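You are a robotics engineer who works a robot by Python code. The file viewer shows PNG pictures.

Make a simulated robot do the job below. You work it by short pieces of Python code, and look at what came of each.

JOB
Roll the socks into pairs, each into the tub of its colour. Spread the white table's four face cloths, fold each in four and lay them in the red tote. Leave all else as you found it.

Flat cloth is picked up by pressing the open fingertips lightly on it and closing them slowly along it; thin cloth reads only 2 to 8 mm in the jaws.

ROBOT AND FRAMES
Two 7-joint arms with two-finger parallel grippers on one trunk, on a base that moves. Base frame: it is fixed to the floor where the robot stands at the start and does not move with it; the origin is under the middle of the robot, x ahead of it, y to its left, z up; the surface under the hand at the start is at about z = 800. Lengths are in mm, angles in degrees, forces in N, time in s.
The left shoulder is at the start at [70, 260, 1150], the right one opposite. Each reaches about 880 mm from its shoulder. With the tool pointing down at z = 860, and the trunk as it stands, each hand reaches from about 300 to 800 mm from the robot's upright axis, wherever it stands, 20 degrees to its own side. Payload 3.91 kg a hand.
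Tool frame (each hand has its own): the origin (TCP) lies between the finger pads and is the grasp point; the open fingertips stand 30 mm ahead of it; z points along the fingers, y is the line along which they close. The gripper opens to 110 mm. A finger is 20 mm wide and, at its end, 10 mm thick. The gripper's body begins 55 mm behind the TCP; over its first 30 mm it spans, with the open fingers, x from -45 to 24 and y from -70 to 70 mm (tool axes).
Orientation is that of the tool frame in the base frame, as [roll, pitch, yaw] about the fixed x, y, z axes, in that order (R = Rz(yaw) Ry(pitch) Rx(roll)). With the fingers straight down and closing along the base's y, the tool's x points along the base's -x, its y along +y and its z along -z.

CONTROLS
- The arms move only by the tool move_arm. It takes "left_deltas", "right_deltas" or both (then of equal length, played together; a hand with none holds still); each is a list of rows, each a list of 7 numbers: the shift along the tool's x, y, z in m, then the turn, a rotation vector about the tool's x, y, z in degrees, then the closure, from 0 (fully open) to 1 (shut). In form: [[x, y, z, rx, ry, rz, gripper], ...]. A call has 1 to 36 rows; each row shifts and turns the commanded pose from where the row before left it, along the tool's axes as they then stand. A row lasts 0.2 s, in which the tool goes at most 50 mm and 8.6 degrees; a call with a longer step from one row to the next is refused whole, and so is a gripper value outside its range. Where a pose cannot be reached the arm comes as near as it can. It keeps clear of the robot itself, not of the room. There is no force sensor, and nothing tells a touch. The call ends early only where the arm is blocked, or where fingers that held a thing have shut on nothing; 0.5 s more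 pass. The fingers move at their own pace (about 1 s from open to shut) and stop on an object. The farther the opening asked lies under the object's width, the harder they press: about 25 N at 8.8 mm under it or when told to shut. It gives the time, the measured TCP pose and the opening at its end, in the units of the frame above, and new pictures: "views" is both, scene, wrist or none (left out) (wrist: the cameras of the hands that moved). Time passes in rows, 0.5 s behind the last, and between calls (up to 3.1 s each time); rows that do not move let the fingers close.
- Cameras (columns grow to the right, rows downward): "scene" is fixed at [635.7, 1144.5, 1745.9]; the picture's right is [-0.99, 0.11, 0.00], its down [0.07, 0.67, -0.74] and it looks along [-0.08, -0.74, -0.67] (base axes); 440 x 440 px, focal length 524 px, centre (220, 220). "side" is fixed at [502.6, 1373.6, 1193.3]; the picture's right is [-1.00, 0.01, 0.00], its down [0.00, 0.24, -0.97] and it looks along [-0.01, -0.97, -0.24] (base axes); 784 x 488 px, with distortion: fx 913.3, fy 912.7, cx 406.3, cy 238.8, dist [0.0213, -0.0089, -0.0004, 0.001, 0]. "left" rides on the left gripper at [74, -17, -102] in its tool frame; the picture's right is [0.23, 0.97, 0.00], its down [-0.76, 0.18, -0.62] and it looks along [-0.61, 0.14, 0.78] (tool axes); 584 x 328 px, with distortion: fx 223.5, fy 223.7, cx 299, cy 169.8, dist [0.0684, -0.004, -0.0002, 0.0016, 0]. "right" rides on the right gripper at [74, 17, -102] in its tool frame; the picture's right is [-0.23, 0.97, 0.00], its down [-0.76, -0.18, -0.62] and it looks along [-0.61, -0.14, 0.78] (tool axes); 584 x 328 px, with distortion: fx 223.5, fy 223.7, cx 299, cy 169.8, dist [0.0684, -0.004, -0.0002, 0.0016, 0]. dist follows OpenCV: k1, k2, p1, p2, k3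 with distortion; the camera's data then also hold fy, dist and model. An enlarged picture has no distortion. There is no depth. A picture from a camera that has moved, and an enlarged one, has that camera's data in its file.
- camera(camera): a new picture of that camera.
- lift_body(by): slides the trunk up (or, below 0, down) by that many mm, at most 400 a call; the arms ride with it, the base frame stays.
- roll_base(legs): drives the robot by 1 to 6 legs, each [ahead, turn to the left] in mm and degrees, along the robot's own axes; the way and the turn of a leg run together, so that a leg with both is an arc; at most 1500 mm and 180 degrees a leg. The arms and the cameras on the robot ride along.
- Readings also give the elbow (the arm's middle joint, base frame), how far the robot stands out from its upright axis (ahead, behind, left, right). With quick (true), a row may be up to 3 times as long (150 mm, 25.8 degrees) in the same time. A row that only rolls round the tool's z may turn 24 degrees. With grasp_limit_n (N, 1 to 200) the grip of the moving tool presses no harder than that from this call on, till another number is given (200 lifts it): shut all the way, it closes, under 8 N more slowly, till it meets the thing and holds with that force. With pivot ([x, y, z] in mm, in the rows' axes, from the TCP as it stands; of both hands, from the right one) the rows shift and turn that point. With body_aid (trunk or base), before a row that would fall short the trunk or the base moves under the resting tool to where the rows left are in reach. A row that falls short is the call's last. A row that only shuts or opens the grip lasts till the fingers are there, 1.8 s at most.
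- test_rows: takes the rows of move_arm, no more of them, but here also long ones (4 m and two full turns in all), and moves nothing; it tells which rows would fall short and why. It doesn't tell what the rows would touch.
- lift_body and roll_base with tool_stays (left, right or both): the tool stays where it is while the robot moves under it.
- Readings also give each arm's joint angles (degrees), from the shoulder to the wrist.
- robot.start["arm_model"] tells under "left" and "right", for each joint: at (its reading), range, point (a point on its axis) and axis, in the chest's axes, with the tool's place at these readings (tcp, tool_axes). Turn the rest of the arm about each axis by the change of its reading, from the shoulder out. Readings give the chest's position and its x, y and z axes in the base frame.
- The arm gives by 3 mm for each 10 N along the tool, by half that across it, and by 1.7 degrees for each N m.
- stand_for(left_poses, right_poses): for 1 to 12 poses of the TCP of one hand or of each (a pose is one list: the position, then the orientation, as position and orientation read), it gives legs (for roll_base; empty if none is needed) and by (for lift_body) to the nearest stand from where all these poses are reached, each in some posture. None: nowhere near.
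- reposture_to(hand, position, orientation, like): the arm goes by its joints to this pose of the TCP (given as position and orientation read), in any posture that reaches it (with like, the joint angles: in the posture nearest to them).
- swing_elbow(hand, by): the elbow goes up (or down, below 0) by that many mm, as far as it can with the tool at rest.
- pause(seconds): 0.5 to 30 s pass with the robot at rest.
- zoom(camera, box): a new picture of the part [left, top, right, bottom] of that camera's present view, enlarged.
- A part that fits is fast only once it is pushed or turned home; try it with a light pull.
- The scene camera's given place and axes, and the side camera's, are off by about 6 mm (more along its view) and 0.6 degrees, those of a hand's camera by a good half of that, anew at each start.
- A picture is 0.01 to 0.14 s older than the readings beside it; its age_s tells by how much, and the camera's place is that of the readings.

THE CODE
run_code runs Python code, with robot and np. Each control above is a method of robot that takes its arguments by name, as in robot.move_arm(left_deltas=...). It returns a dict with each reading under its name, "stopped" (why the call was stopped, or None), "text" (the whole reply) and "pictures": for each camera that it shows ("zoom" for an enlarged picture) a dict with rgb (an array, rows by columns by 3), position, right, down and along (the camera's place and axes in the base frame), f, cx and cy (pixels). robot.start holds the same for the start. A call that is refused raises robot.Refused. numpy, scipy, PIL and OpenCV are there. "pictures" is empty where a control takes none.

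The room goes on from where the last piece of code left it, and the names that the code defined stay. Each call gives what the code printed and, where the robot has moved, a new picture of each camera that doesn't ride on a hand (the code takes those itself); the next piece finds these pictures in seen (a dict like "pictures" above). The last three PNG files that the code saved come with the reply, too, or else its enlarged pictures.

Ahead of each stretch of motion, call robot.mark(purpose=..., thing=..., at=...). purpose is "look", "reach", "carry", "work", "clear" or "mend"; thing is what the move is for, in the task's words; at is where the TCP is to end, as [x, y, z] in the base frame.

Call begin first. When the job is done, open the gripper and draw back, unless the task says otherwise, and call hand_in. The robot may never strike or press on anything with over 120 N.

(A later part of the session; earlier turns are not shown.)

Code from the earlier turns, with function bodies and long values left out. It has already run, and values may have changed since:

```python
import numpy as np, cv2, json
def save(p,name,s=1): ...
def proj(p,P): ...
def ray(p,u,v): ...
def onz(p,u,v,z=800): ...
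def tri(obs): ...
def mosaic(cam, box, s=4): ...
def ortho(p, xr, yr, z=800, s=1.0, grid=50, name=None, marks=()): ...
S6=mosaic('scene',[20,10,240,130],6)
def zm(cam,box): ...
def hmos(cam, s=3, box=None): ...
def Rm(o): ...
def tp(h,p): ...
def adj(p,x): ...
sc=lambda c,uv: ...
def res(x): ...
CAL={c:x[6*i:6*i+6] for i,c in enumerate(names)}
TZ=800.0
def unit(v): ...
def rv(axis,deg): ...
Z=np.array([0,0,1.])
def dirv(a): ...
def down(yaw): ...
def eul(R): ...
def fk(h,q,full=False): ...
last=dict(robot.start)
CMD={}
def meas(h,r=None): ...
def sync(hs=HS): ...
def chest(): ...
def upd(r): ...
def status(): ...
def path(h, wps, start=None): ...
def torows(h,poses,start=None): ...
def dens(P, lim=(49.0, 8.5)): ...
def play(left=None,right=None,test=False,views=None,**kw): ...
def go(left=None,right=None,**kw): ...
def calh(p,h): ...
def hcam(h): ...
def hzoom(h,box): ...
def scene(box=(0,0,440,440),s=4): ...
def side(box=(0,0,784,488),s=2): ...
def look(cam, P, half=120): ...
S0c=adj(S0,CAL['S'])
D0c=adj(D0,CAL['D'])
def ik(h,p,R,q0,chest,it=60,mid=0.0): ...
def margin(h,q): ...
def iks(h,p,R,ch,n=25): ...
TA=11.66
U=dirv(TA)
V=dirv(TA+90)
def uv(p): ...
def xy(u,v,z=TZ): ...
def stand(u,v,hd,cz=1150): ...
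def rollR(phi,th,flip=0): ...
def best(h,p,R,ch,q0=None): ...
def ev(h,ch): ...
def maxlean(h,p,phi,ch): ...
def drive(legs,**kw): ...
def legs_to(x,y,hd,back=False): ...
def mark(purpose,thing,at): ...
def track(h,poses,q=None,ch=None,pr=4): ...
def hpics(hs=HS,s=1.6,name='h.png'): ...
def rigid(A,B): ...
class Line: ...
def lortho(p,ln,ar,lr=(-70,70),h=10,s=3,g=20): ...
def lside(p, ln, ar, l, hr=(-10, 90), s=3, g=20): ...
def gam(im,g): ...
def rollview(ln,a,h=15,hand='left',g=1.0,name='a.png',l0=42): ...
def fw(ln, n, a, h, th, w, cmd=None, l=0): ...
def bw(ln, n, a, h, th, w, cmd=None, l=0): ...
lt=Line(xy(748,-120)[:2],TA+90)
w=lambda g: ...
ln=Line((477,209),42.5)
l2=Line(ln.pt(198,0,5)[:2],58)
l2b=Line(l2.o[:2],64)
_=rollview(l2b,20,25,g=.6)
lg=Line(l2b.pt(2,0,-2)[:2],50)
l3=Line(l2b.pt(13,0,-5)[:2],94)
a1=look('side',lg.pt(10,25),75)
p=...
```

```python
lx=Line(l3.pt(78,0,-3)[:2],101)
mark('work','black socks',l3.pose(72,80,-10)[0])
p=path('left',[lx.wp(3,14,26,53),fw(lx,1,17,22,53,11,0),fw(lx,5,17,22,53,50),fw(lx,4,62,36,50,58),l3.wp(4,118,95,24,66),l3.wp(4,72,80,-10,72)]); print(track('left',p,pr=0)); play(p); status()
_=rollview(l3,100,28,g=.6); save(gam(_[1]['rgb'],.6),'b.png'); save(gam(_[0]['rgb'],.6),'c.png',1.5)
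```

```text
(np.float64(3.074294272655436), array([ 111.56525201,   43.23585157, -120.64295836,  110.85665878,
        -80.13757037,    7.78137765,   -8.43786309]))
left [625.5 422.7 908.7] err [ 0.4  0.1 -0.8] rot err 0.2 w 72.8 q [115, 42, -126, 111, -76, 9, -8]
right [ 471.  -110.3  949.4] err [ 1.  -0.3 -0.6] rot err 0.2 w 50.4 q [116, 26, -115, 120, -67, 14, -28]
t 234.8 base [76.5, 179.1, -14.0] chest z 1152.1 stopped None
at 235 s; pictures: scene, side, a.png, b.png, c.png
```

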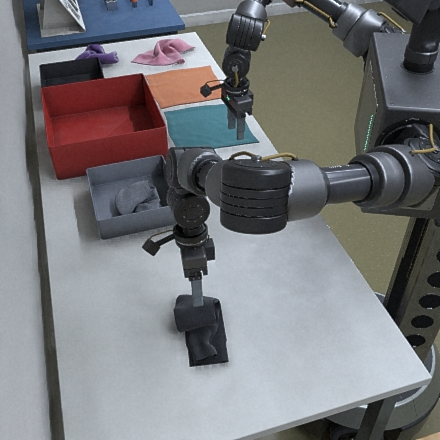

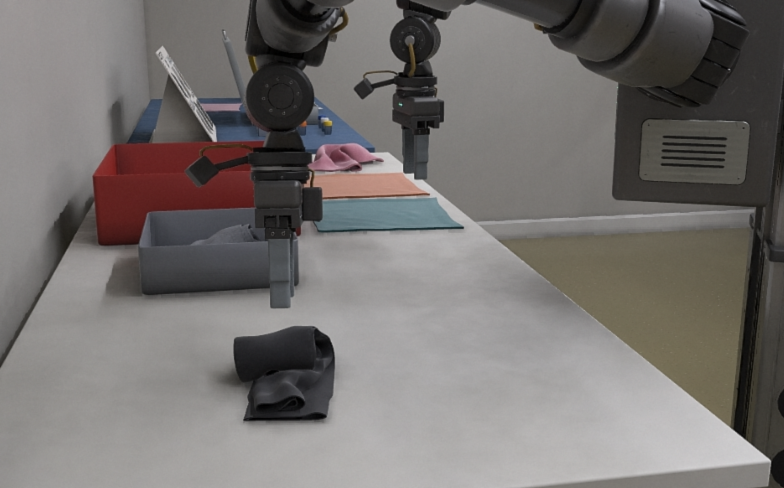

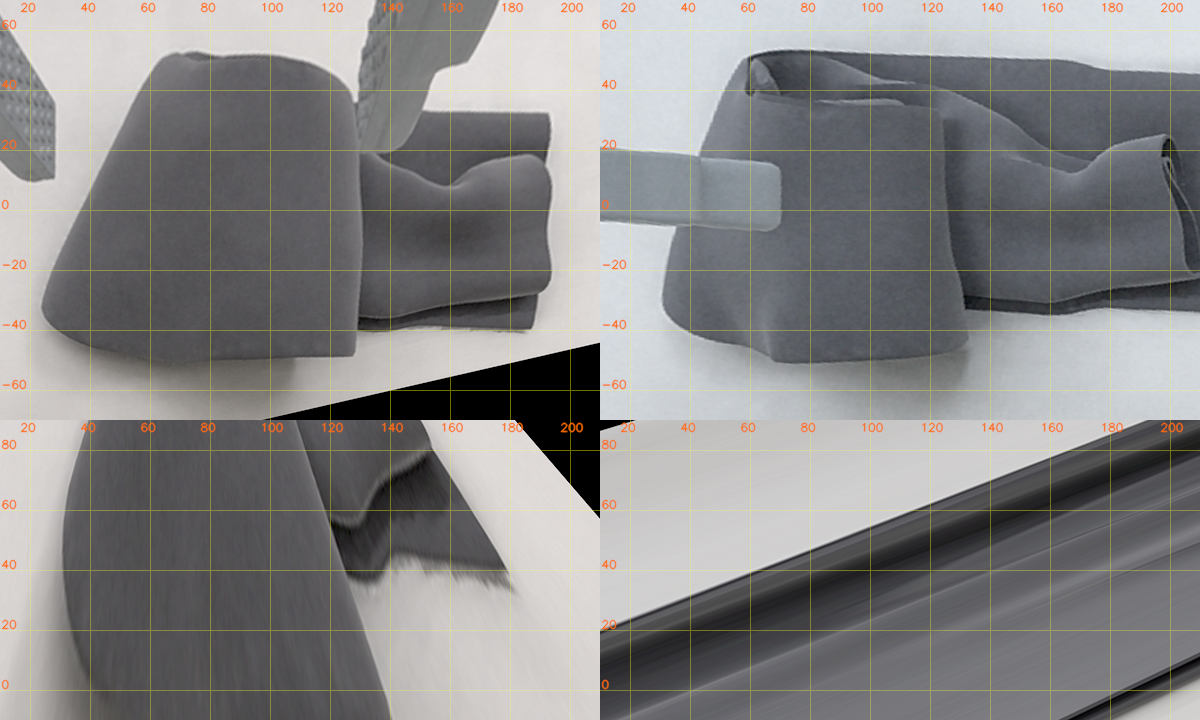

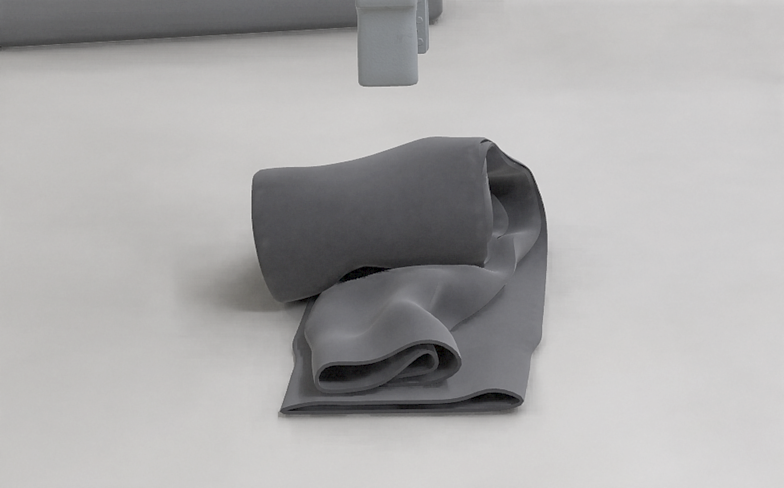

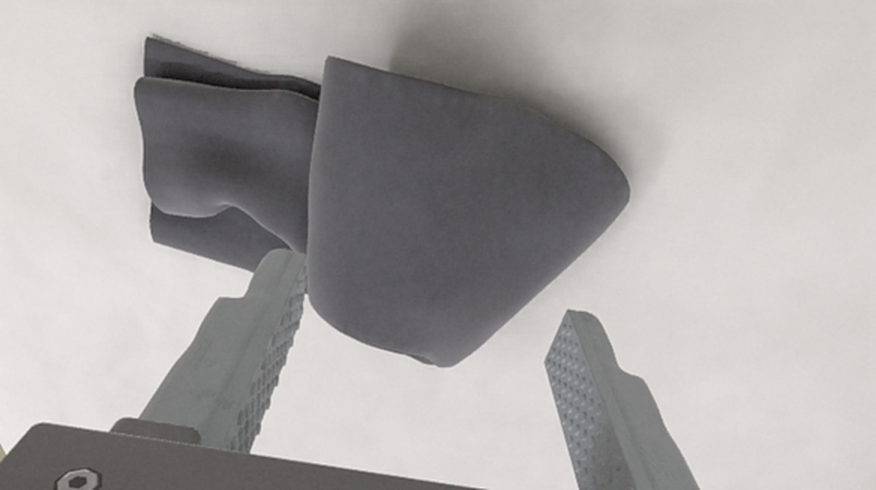

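```python
L_=2
mark('work','black socks',l3.pose(198,27,54)[0])
p=path('left',[fw(l3,3,112,64,-14,84,l=L_),fw(l3,4,112,25,-14,84,l=L_),fw(l3,5,112,24,-21,44,l=L_),fw(l3,4,112,22,-28,15,0,l=L_),(1,None,None,None)]); print(track('left',p,pr=0))
play(p); status(); a1=look('side',l3.pt(100,25),80); h1=hcam('left')
p=path('left',[l3.wp(3,110,44,-5,l=L_),l3.wp(4,142,64,26,l=L_),l3.wp(4,175,42,52,l=L_),l3.wp(4,198,27,54,l=L_)]); print(track('left',p,pr=0))
play(p); status()
save(gam(np.vstack([h1['rgb'],hcam('left')['rgb']]),.6),'h.png',1.6); save(gam(a1['rgb'],.6),'a.png');save(gam(look('scene',l3.pt(180,30),100)['rgb'],.6),'b.png',1.5)
```

```text
(np.float64(4.531300991697208), array([ 105.87874926,   29.73726224, -134.99610422,  105.16170493,
        -79.15055711,    3.58768489,   -2.57377584]))
left [621.5 447.3 844.7] err [ 0.1  0.4 -0.3] rot err 0.7 w 17.5 q [106, 30, -135, 105, -79, 4, -3]
right [ 470.8 -109.9  949.7] err [ 0.8  0.1 -0.3] rot err 0.2 w 50.4 q [116, 26, -115, 120, -67, 14, -28]
t 238.7 base [76.5, 179.1, -14.0] chest z 1151.4 stopped None
(np.float64(7.903729346437302), array([ 73.03733421,  83.91990056, -98.52897463,  84.45531914,
       -40.30528967,  50.5264851 , -59.49825206]))
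left [613.4 577.4 843.8] err [ 1.1 -0.1 -0.8] rot err 0.5 w 16.4 q [92, 83, -123, 85, -33, 52, -56]
right [ 470.7 -110.1  949.6] err [ 0.7 -0.1 -0.4] rot err 0.2 w 50.4 q [116, 26, -115, 120, -67, 14, -28]
t 242.1 base [76.5, 179.1, -14.0] chest z 1152.6 stopped None
at 242 s; pictures: scene, side, h.png, a.png, b.png
```

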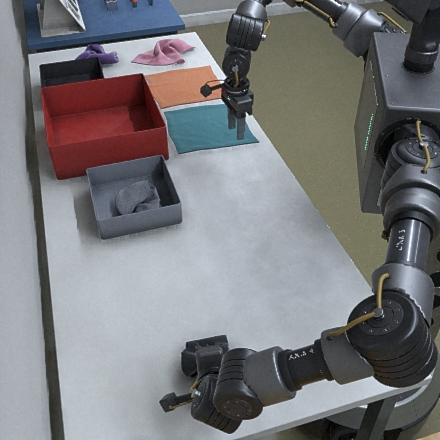

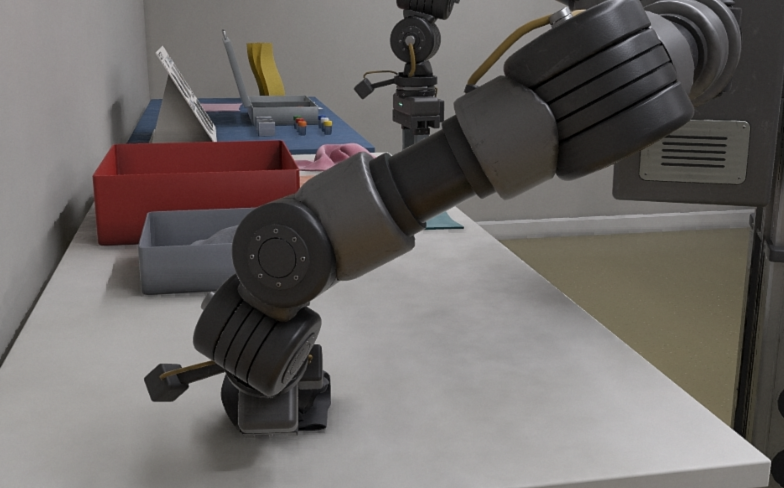

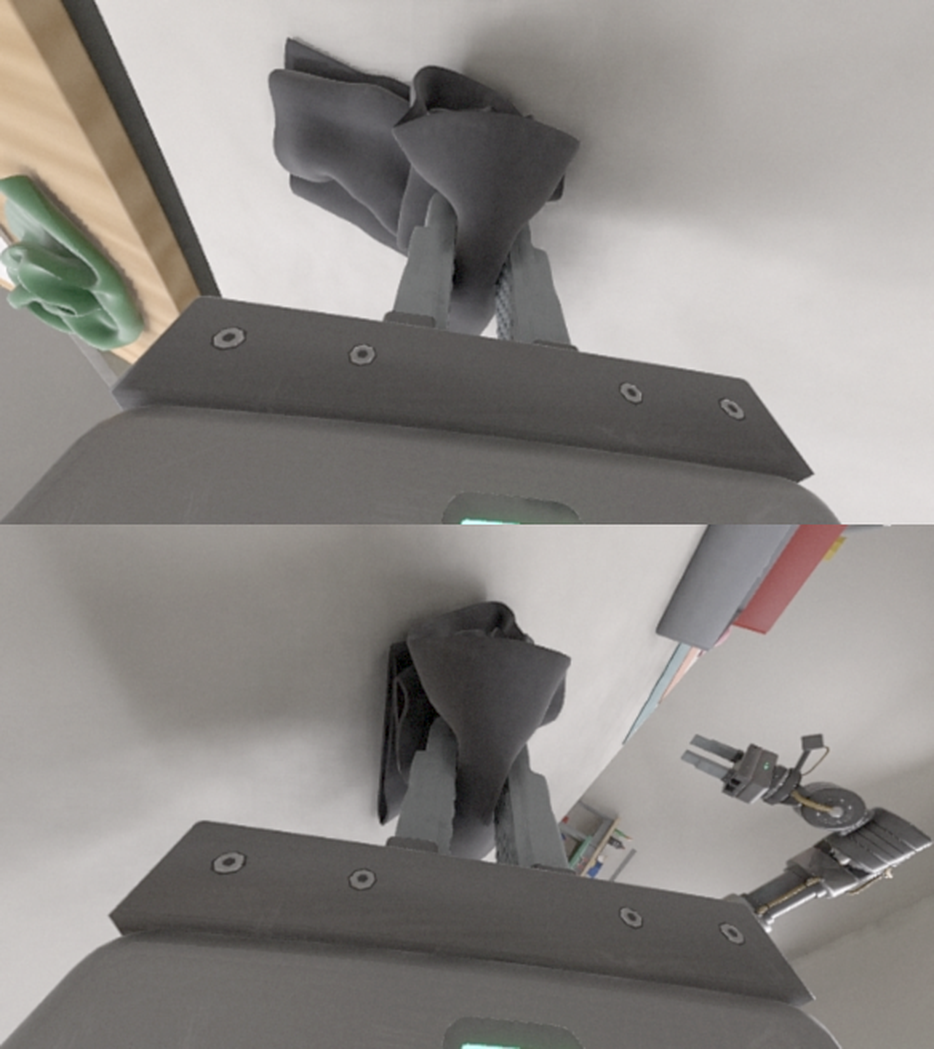

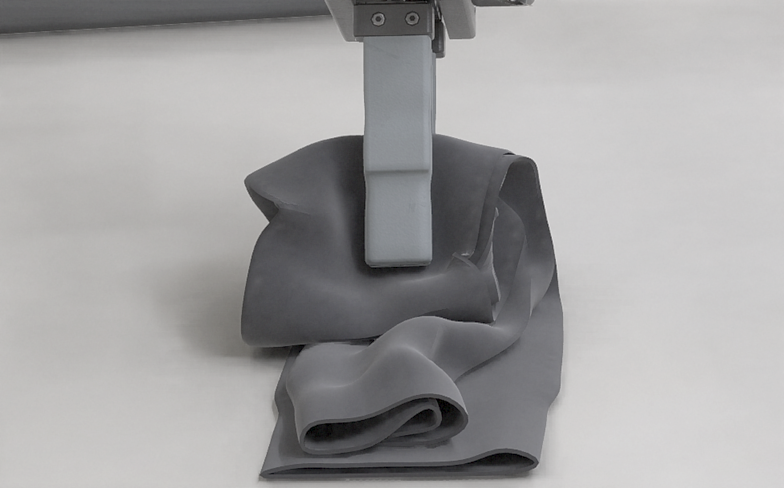

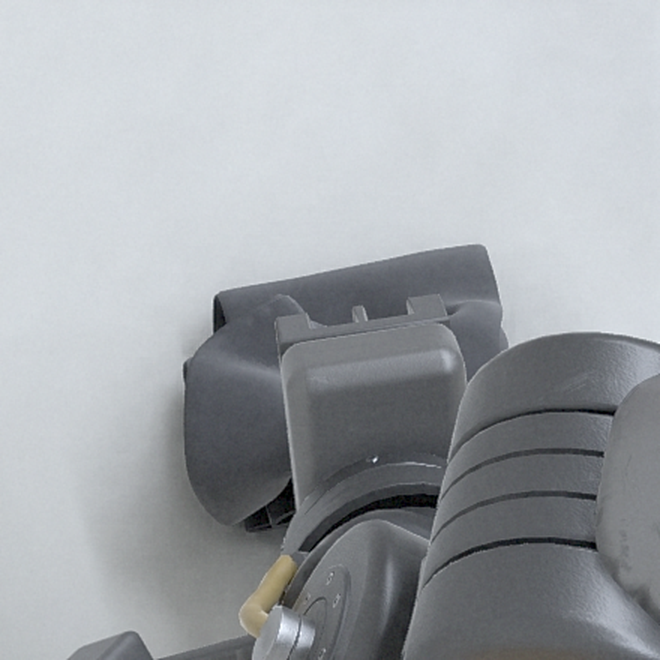

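```python
mark('work','black socks',l3.pose(195,90,0)[0])
p=path('left',[l3.wp(2,205,26,54,l=L_),fw(l3,1,209,21,54,16,0,l=L_),fw(l3,5,209,20,54,56,l=L_),fw(l3,4,256,30,54,66,l=L_),l3.wp(4,240,100,28,88,l=L_),l3.wp(4,195,90,0,108,l=L_)]); print(track('left',p,pr=0))
play(p); status()
_=rollview(l3,190,30,g=.6); save(gam(_[1]['rgb'],.6),'b.png'); save(gam(_[2]['rgb'],.6),'c.png',1.5)
```

```text
(np.float64(1.6518281996179383), array([ 116.61611219,   67.81526316, -119.82380715,  108.94343953,
        -82.16563101,    7.62131385,  -32.90517665]))
left [615.1 550.3 919.1] err [ 0.9 -0.  -0.9] rot err 0.1 w 108.1 q [119, 67, -123, 109, -81, 8, -33]
right [ 470.9 -110.4  949.3] err [ 0.9 -0.4 -0.7] rot err 0.2 w 50.4 q [116, 26, -115, 120, -67, 14, -28]
t 246.6 base [76.5, 179.1, -14.0] chest z 1150.6 stopped None
at 247 s; pictures: scene, side, a.png, b.png, c.png
```

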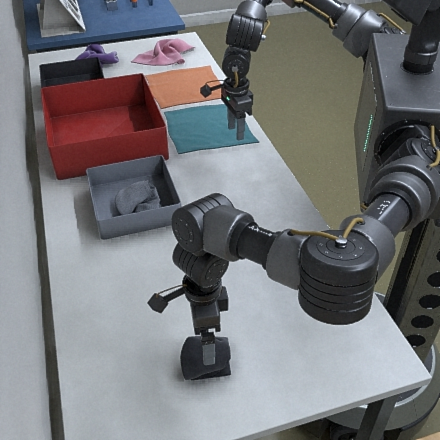

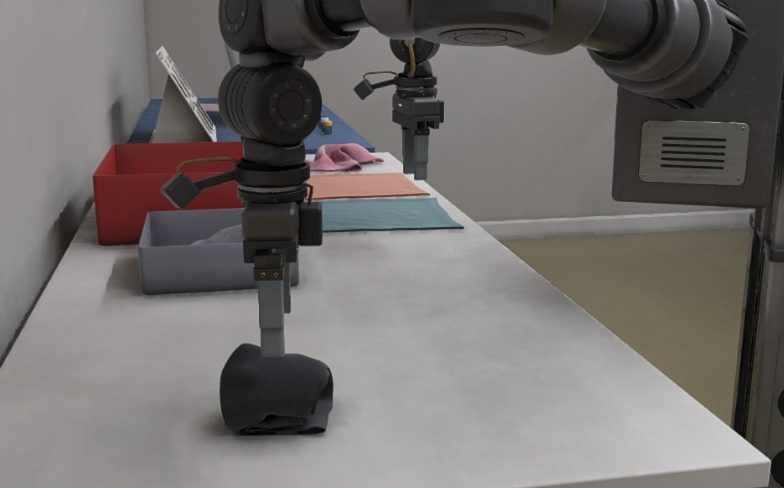

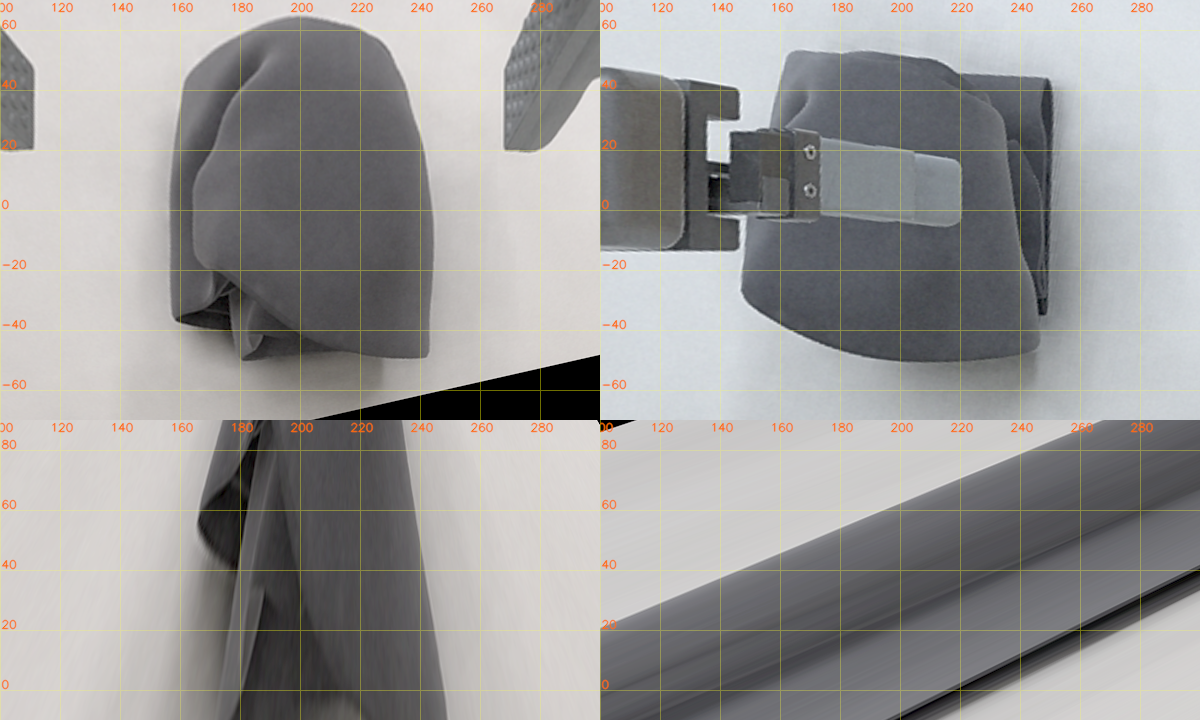

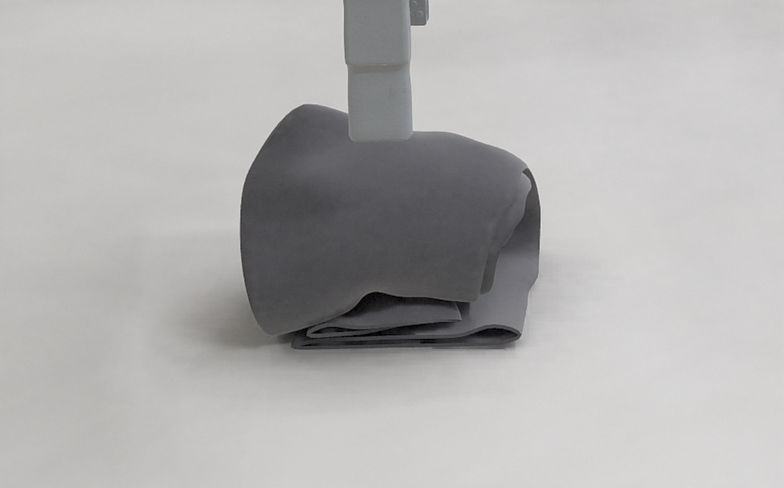

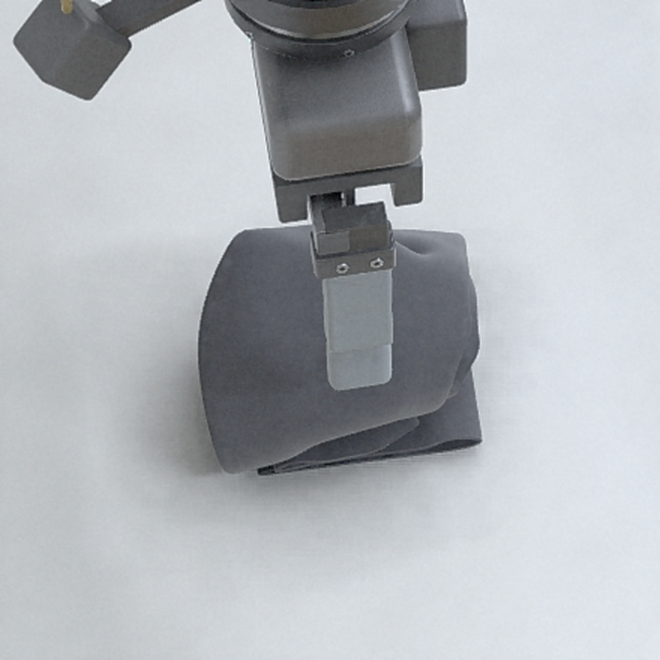

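```python
k=1/0.7
print('blue corner',tri([(S0c,518*k,68*k),(D0c,749,296)]))
def lean(R,toward,deg): return rv(np.cross(Z,dirv(toward)),deg)@R
def tipat(p,R,ahead=30): return np.array(p,float)-ahead*R[:,2]
Rn=lean(down(TA+120),TA+195,25)
nud=[(8,tipat(lt.pt(-25,100,0),Rn),Rn,0),(4,tipat(lt.pt(-20,46,-6),Rn),Rn,0),(4,tipat(lt.pt(22,49,-6),Rn),Rn,0),(4,tipat(lt.pt(62,42,-6),Rn),Rn,0),(4,tipat(lt.pt(62,110,10),Rn),Rn,0)]
p=path('right',nud); print(track('right',p,pr=4)); play(right=p,test=True)
sc_=look('scene',lt.pt(0,30),110); save(gam(sc_['rgb'],.7),'a.png',1.5)
sd=look('side',lt.pt(0,50),70); save(gam(lside(sd,Line(lt.pt(0)[:2],TA+180),(-80,80),0,(40,100)),.7),'b.png',1.5)
```

```text
blue corner (array([  567.25115698, -1213.30671613,   795.61194078]), [0.03992269386535087, 0.03992269386538279])
0 [ 115.   27. -114.  119.  -66.   13.  -22.] m 18 elb [ 356. -312. 1287.]
4 [ 105.   13. -109.   82.  -61.   12.   -8.] m 23 elb [ 421. -232. 1237.]
8 [  96.    2. -104.   57.  -58.    5.    4.] m 25 elb [ 450. -165. 1183.]
12 [  91.    0. -102.   54.  -57.    1.    0.] m 23 elb [ 454. -154. 1148.]
16 [ 90.  -4. -98.  54. -59.  -3.   3.] m 19 elb [ 458. -127. 1143.]
20 [ 89.  -6. -96.  55. -61.  -6.   5.] m 17 elb [ 459. -114. 1143.]
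23 [ 95.  -4. -94.  62. -66.  -4.  10.] m 18 elb [ 456. -128. 1183.]
(np.float64(16.37815668571732), array([ 95.36694633,  -3.56028093, -94.42907622,  61.76136965,
       -65.71740607,  -3.71534049,  10.19377345]))
32 rows: every row is in reach
at 247 s; pictures: scene, side, a.png, b.png
```

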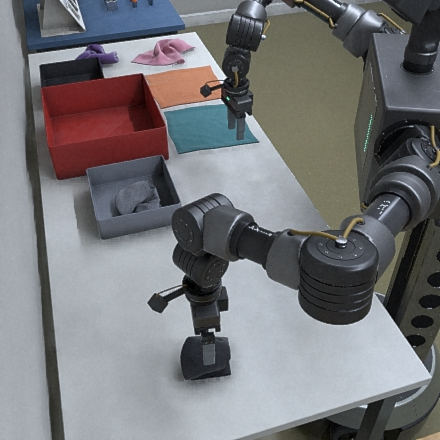

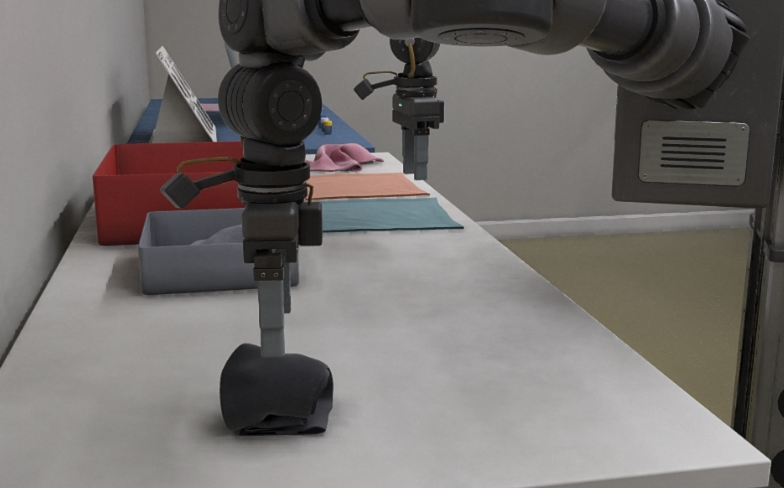

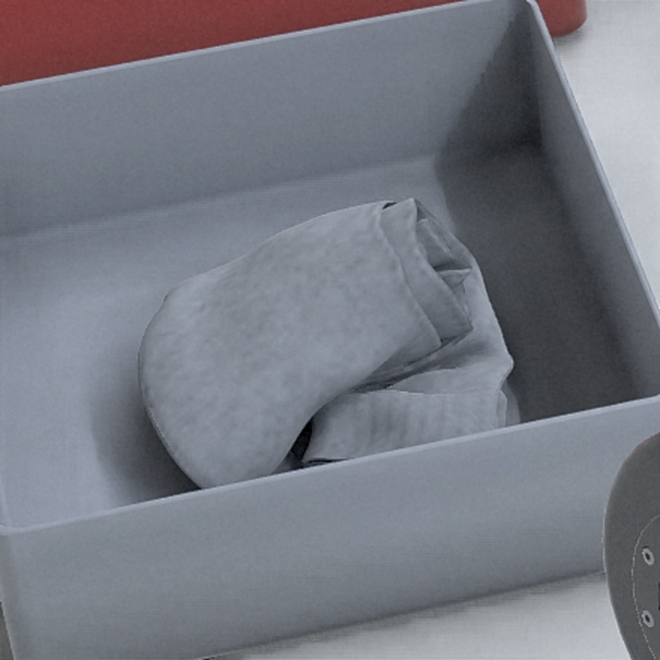

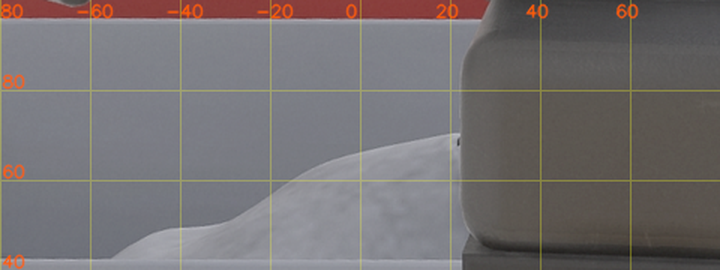

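```python
mark('work','grey sock roll',tipat(lt.pt(58,44,2),Rn))
go(right=[(9,tipat(lt.pt(-38,98,8),Rn),Rn,0),(3,tipat(lt.pt(-30,54,2),Rn),Rn,0),(4,tipat(lt.pt(15,55,2),Rn),Rn,0),(4,tipat(lt.pt(58,44,2),Rn),Rn,0)])
mark('clear','grey sock roll',tipat(lt.pt(20,160,120),Rn))
go(right=[(3,tipat(lt.pt(62,105,15),Rn),Rn,0),(6,xy(560,-160,1010),down(TA+140),50)]); status()
sc_=look('scene',lt.pt(10,30),110); save(gam(sc_['rgb'],.7),'a.png',1.5); save(gam(hcam('right')['rgb'],.8),'h.png',1.5)
```

```text
left [615.  550.6 919.6] err [ 0.8  0.3 -0.4] rot err 0.2 w 108.1 q [119, 67, -123, 109, -81, 8, -33]
right [ 582.   -43.7 1010.4] err [ 1.2 -0.2  0.4] rot err 0.3 w 50.0 q [119, 9, -115, 90, -70, 29, 4]
t 253.3 base [76.5, 179.1, -14.0] chest z 1151.9 stopped None
at 253 s; pictures: scene, side, a.png, h.png
```

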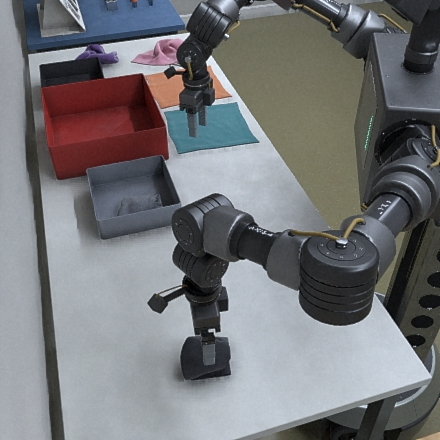

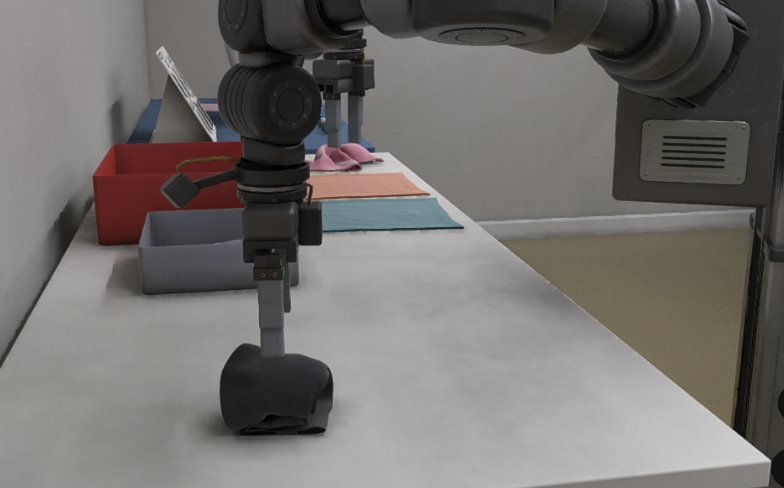

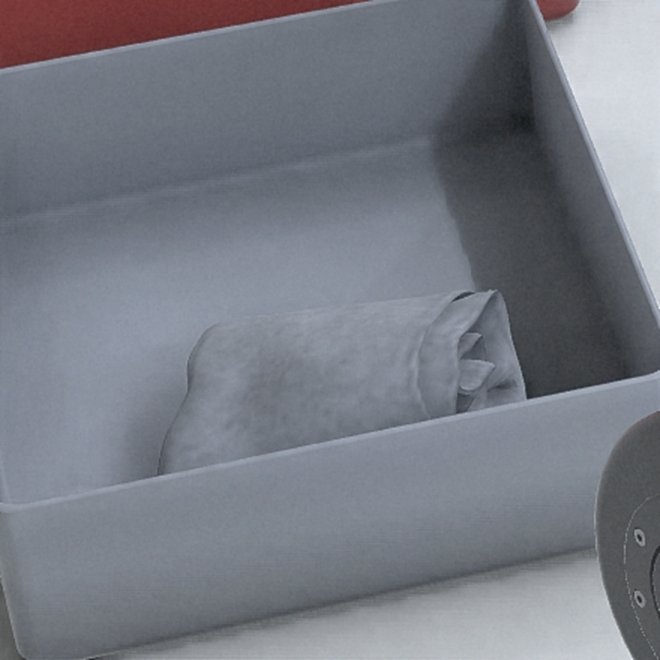

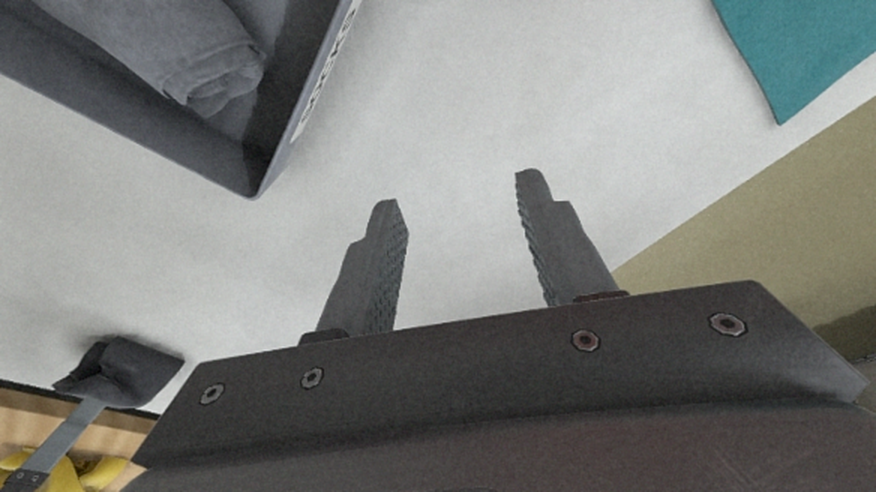

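```python
save(gam(hzoom('right',[20,0,220,112])['rgb'],.7),'b.png',1.4)
mark('reach','black sock roll',l3.pose(200,1,0,4)[0])
go([l3.wp(2,200,66,0,108,l=4),l3.wp(4,200,0.8,0,108,l=4),l3.wp(7,200,0.8,0,40,l=4),(2,None,None,0),(2,None,None,None)],grasp_limit_n=8); status()
mark('carry','black sock roll',xy(840,-820,835))
go([l3.wp(3,196,55,0,l=6),(8,np.array([76.5,179,0])+rv(Z,-14)@np.array([440,250,1035]),None,None)]); status()
save(gam(look('side',CMD['left'][0]-[0,0,20],90)['rgb'],.6),'a.png')
```

```text
left [612.5 555.1 830.7] err [ 0.6 -0.1 -0.1] rot err 0.3 w 26.2 q [105, 67, -124, 106, -69, 1, -36]
right [ 581.9  -43.5 1010. ] err [1.1 0.  0. ] rot err 0.3 w 50.0 q [119, 9, -115, 90, -70, 28, 4]
t 263.0 base [76.5, 179.1, -14.0] chest z 1151.9 stopped None
left [ 563.2  316.6 1035.2] err [-0.7  1.5  0.2] rot err 0.3 w 23.4 q [131, 36, -118, 124, -70, 26, 12]
right [ 581.7  -42.8 1009.6] err [ 0.9  0.7 -0.4] rot err 0.3 w 50.0 q [119, 9, -115, 90, -70, 28, 4]
t 266.1 base [76.5, 179.1, -14.0] chest z 1152.2 stopped None
at 266 s; pictures: scene, side, b.png, a.png
```

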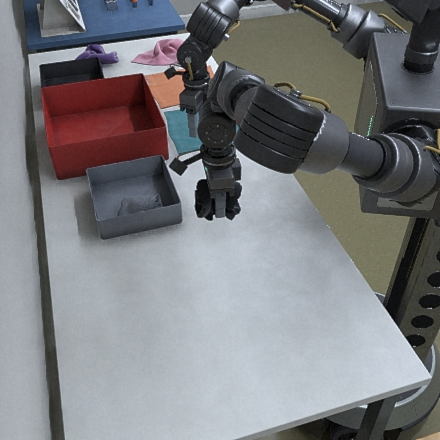

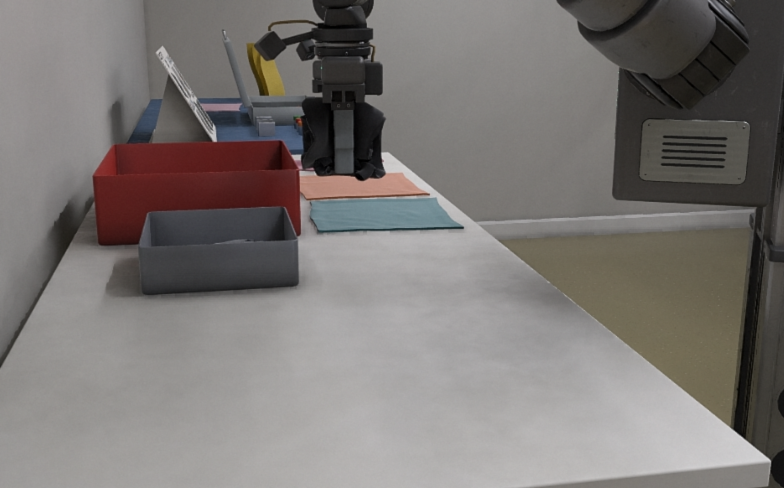

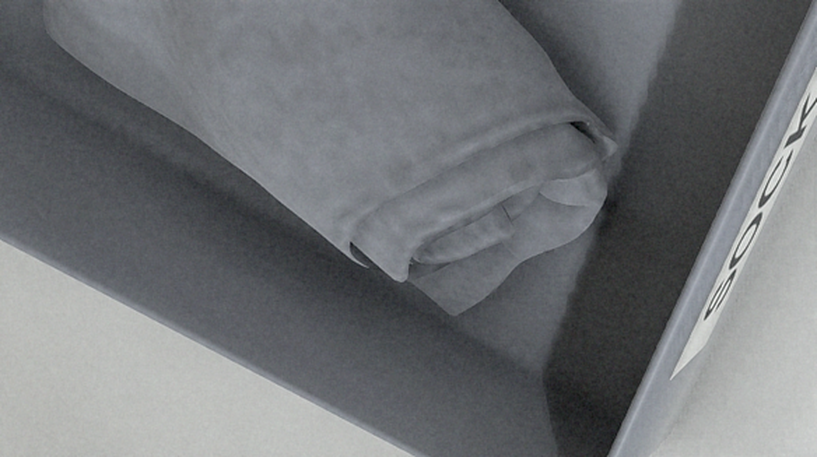

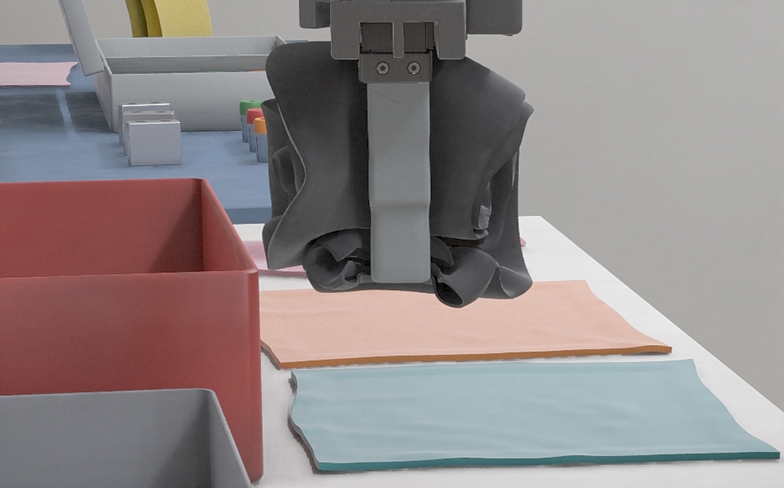

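```python
mark('carry','black sock roll',xy(840,-820,835))
t=xy(105,-865); r=drive(legs_to(t[0],t[1],-3)); status(); print(uv(last['robot x, y, heading'][:2]))
H=hpics()
```

```text
left [ 727.  -612.8 1035.4] err [-0.4  1.   0.4] rot err 0.5 w 19.9 q [131, 36, -118, 123, -70, 26, 12]
right [ 808.2 -963.2 1009.7] err [ 1.1  0.7 -0.3] rot err 0.3 w 50.0 q [119, 9, -115, 90, -70, 29, 4]
t 285.0 base [269.7, -832.6, -3.7] chest z 1152.2 stopped None
[  95.86303609 -869.92593266]
at 285 s; pictures: scene, side, h.png
```

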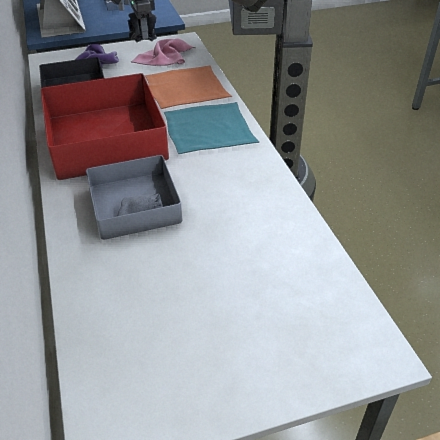

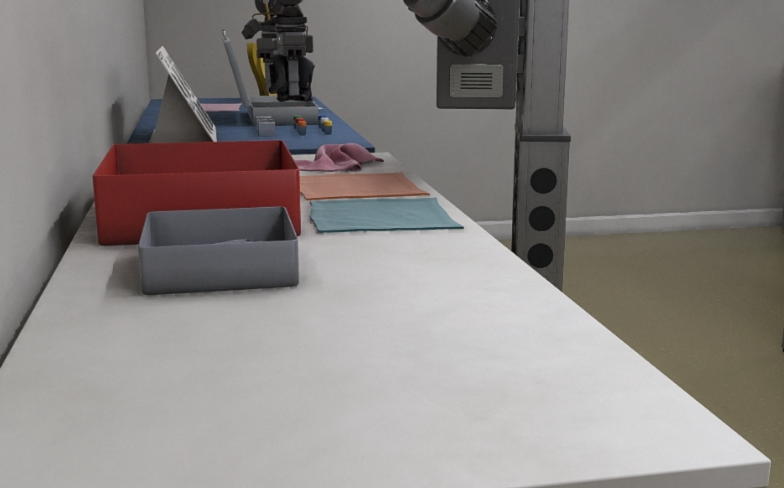

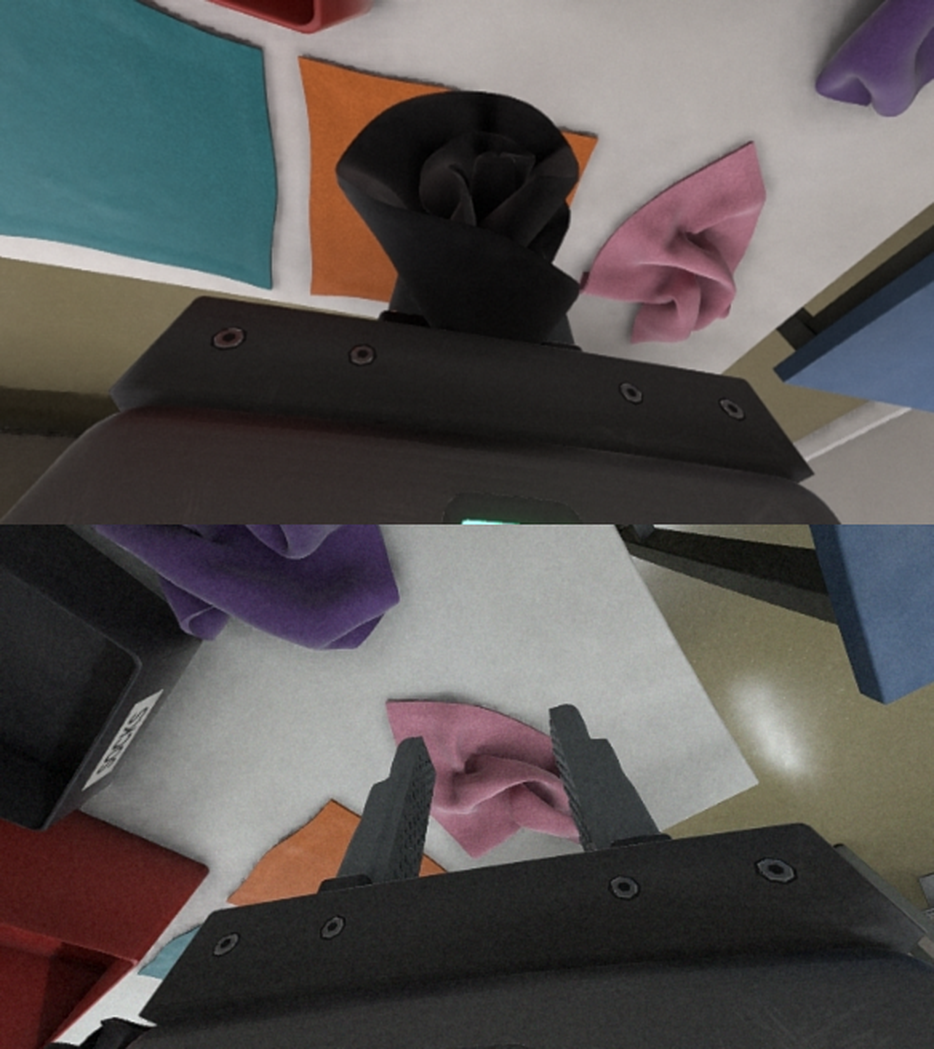

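```python
for n,(a,b),z in(('rim near right',(140,658),870),('rim near left',(45,828),870),('foot near left',(80,810),800),('foot near right',(205,640),800),('table corner',(756,785),800)):
    print(n,uv(onz(H['right'],a/1.6,(b-525)/1.6,z)).round(0))
lt2=Line(xy(825,-820)[:2],TA+90)
p=path('left',[lt2.wp(8,0,130,5),lt2.wp(5,-12,40,10),lt2.wp(3,-16,9,14)]); print(track('left',p,pr=5)); play(p,test=True);
```

```text
rim near right [ 741. -945.]
rim near left [ 741. -733.]
foot near left [ 750. -663.]
foot near right [ 738. -936.]
table corner [  287. -1208.]
0 [ 130.   35. -118.  121.  -70.   25.   10.] m 14 elb [ 629. -399. 1348.]
5 [ 114.   18. -126.   67.  -69.   33.  -26.] m 15 elb [ 707. -509. 1283.]
10 [ 101.   14. -123.   49.  -66.   32.  -35.] m 18 elb [ 731. -538. 1206.]
15 [  92.   17. -114.   47.  -62.   26.  -38.] m 22 elb [ 732. -518. 1150.]
(np.float64(13.598550579161667), array([  91.663455  ,   17.27737272, -114.21704324,   47.1775223 ,
        -61.71683074,   26.14115046,  -38.10085904]))
16 rows: every row is in reach
at 287 s; pictures: scene, side
```

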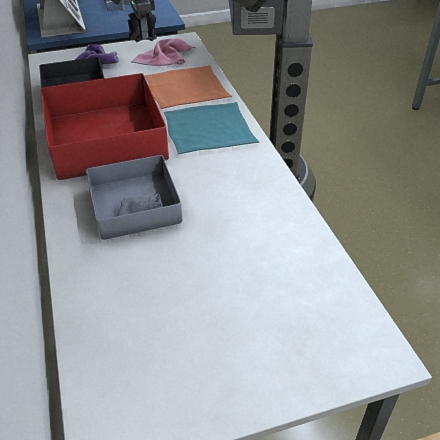

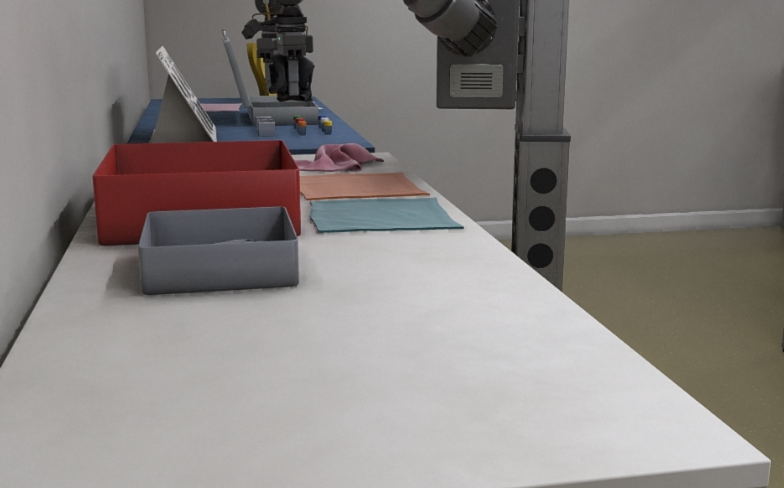

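```python
lt2=Line(xy(828,-838)[:2],TA+90)
mark('carry','black sock roll',lt2.pose(-14,8,16)[0])
go([lt2.wp(8,4,125,6),lt2.wp(5,-8,40,12),lt2.wp(3,-14,8,16)]); status()
h1=hcam('left')
mark('clear','black sock roll',lt2.pose(0,150,0)[0])
go([lt2.wp(1,-14,8,16,22),lt2.wp(7,-10,18,12,104),(1,None,None,None),lt2.wp(6,0,150,0,104)],grasp_limit_n=200); status()
H=hpics(); save(gam(np.vstack([h1['rgb'],H['left']['rgb']]),.55),'a.png',1.5)
```

```text
left [ 979.9 -660.4  839.6] err [-1.5 -1.4  2.8] rot err 0.4 w 19.9 q [94, 16, -122, 49, -54, 32, -32]
right [ 807.2 -963.4 1010.3] err [0.1 0.5 0.3] rot err 0.2 w 50.0 q [119, 9, -115, 90, -70, 29, 4]
t 290.9 base [269.7, -832.6, -3.7] chest z 1152.0 stopped None
left [ 979.7 -654.8  979.9] err [-0.6 -1.4 -0.1] rot err 0.6 w 103.9 q [108, 2, -141, 38, -70, 50, -37]
right [ 808.2 -964.  1009.6] err [ 1.1 -0.1 -0.4] rot err 0.3 w 50.0 q [119, 9, -115, 90, -70, 29, 4]
t 294.5 base [269.7, -832.6, -3.7] chest z 1151.9 stopped None
at 294 s; pictures: scene, side, h.png, a.png
```

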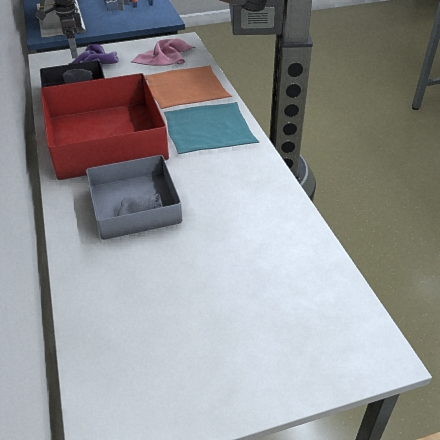

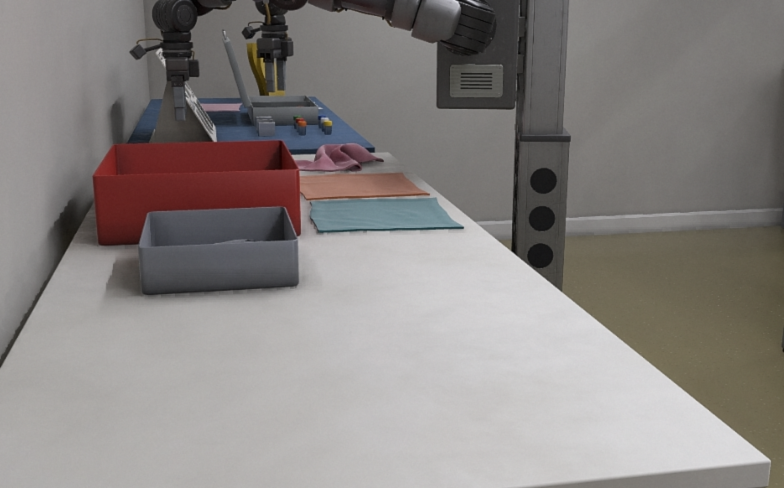

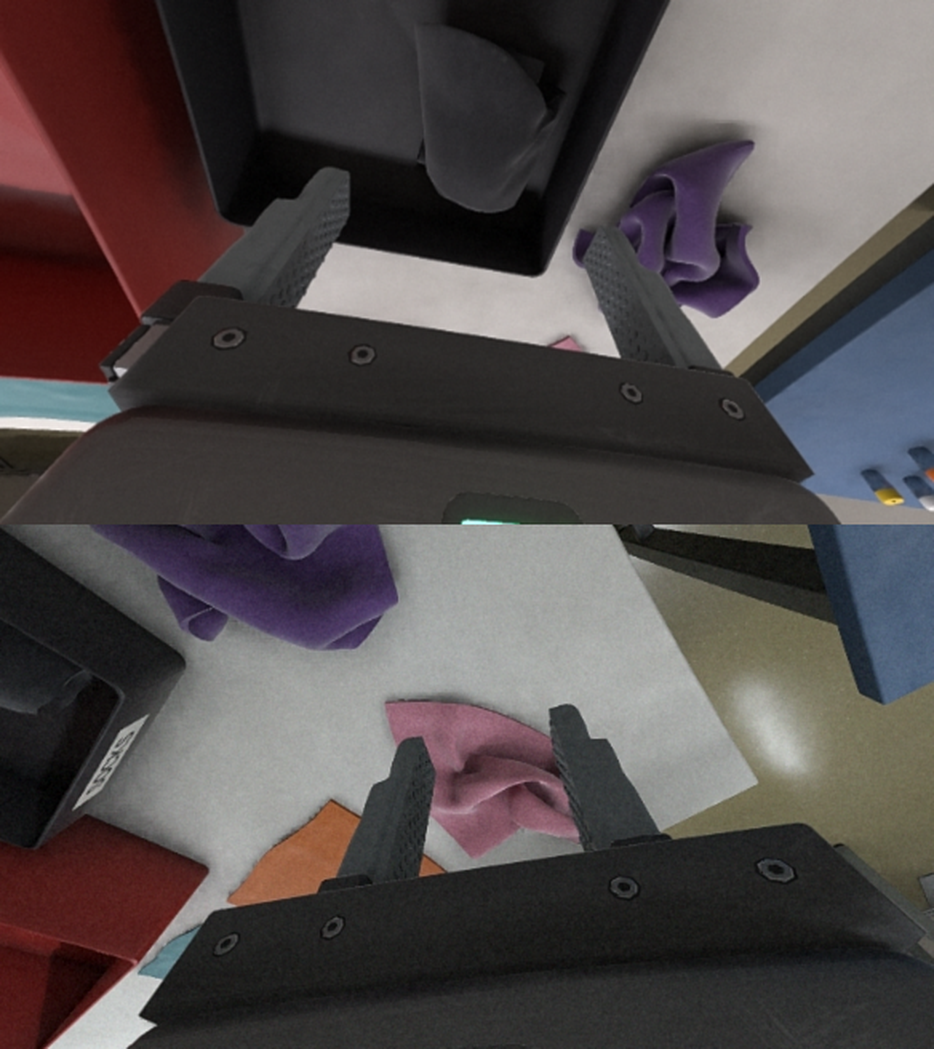

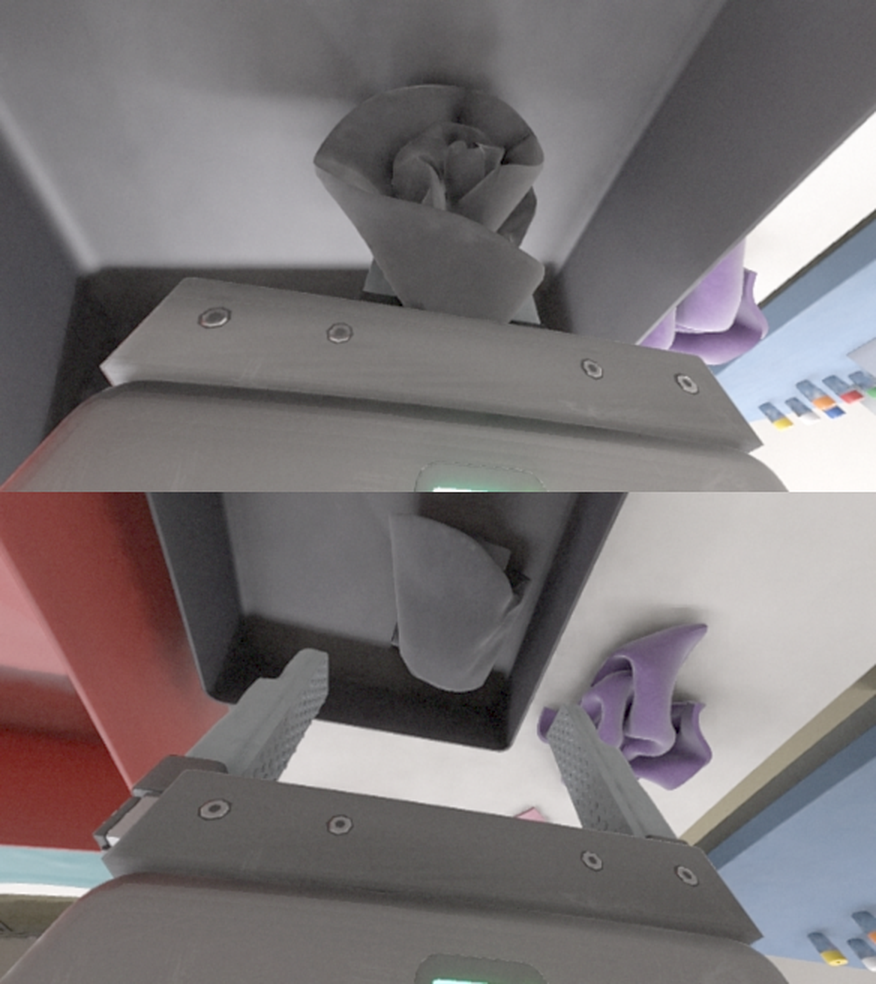

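```python
for n,(a,b),z in(('rim near right',(124,697),870),('rim near left',(33,849),870),('foot near right',(185,662),800)):
    print(n,uv(onz(H['right'],a/1.6,(b-525)/1.6,z)).round(0))
for n,(a,b),z in(('L rim near right',(543,275),870),('L rim near left',(222,220),870),('L rim right far',(668,0),870),('L rim left far',(157,0),870)):
    print(n,uv(onz(H['left'],a/1.6,b/1.6,z)).round(0))
S1=scene((20,30,240,130),6); S6c=adj(S6,CAL['S'])
lT=Line((0,0),TA)
def tview(p,ur,vr,h=3,s=2,g=50,marks=(),rot=True):
    # table view: up = +u, left = +v
    us=np.arange(ur[1],ur[0],-1/s); vs=np.arange(vr[1],vr[0],-1/s); VV,UU=np.meshgrid(vs,us)
    P=UU[...,None]*U+VV[...,None]*V+(TZ+h)*Z; m=proj(p,P).astype(np.float32); im=cv2.remap(p['rgb'],m[...,0],m[...,1],cv2.INTER_CUBIC); ov=im.copy()
    gu=range(int(np.ceil(ur[0]/g))*g,int(ur[1])+1,g); gv=range(int(np.ceil(vr[0]/g))*g,int(vr[1])+1,g)
    for a in gu: r=int(round((ur[1]-a)*s));cv2.line(ov,(0,r),(im.shape[1],r),(255,255,0),1)
    for a in gv: c=int(round((vr[1]-a)*s));cv2.line(ov,(c,0),(c,im.shape[0]),(255,255,0),1)
    im=cv2.addWeighted(im,.75,ov,.25,0)
    for a in gu: cv2.putText(im,str(a),(1,int((ur[1]-a)*s)-2),0,.38,(255,60,0),1,cv2.LINE_AA)
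    for a in gv: cv2.putText(im,str(a),(int((vr[1]-a)*s)-16,11),0,.38,(255,60,0),1,cv2.LINE_AA)
    for q in marks: cv2.drawMarker(im,(int(round((vr[1]-q[1])*s)),int(round((ur[1]-q[0])*s))),(0,255,0),cv2.MARKER_CROSS,10,1)
    return im
save(gam(np.hstack([tview(S6c,(700,1000),(-1000,-650),70),tview(S1,(700,1000),(-1000,-650),70)]),.6),'a.png')
save(gam(hzoom('left',[230,0,500,152])['rgb'],.55),'b.png',1.8)
```

```text
rim near right [ 739. -910.]
rim near left [ 741. -696.]
foot near right [ 742. -907.]
L rim near right [ 746. -908.]
L rim near left [ 745. -684.]
L rim right far [ 912. -909.]
L rim left far [ 860. -684.]
at 294 s; pictures: a.png, b.png
```

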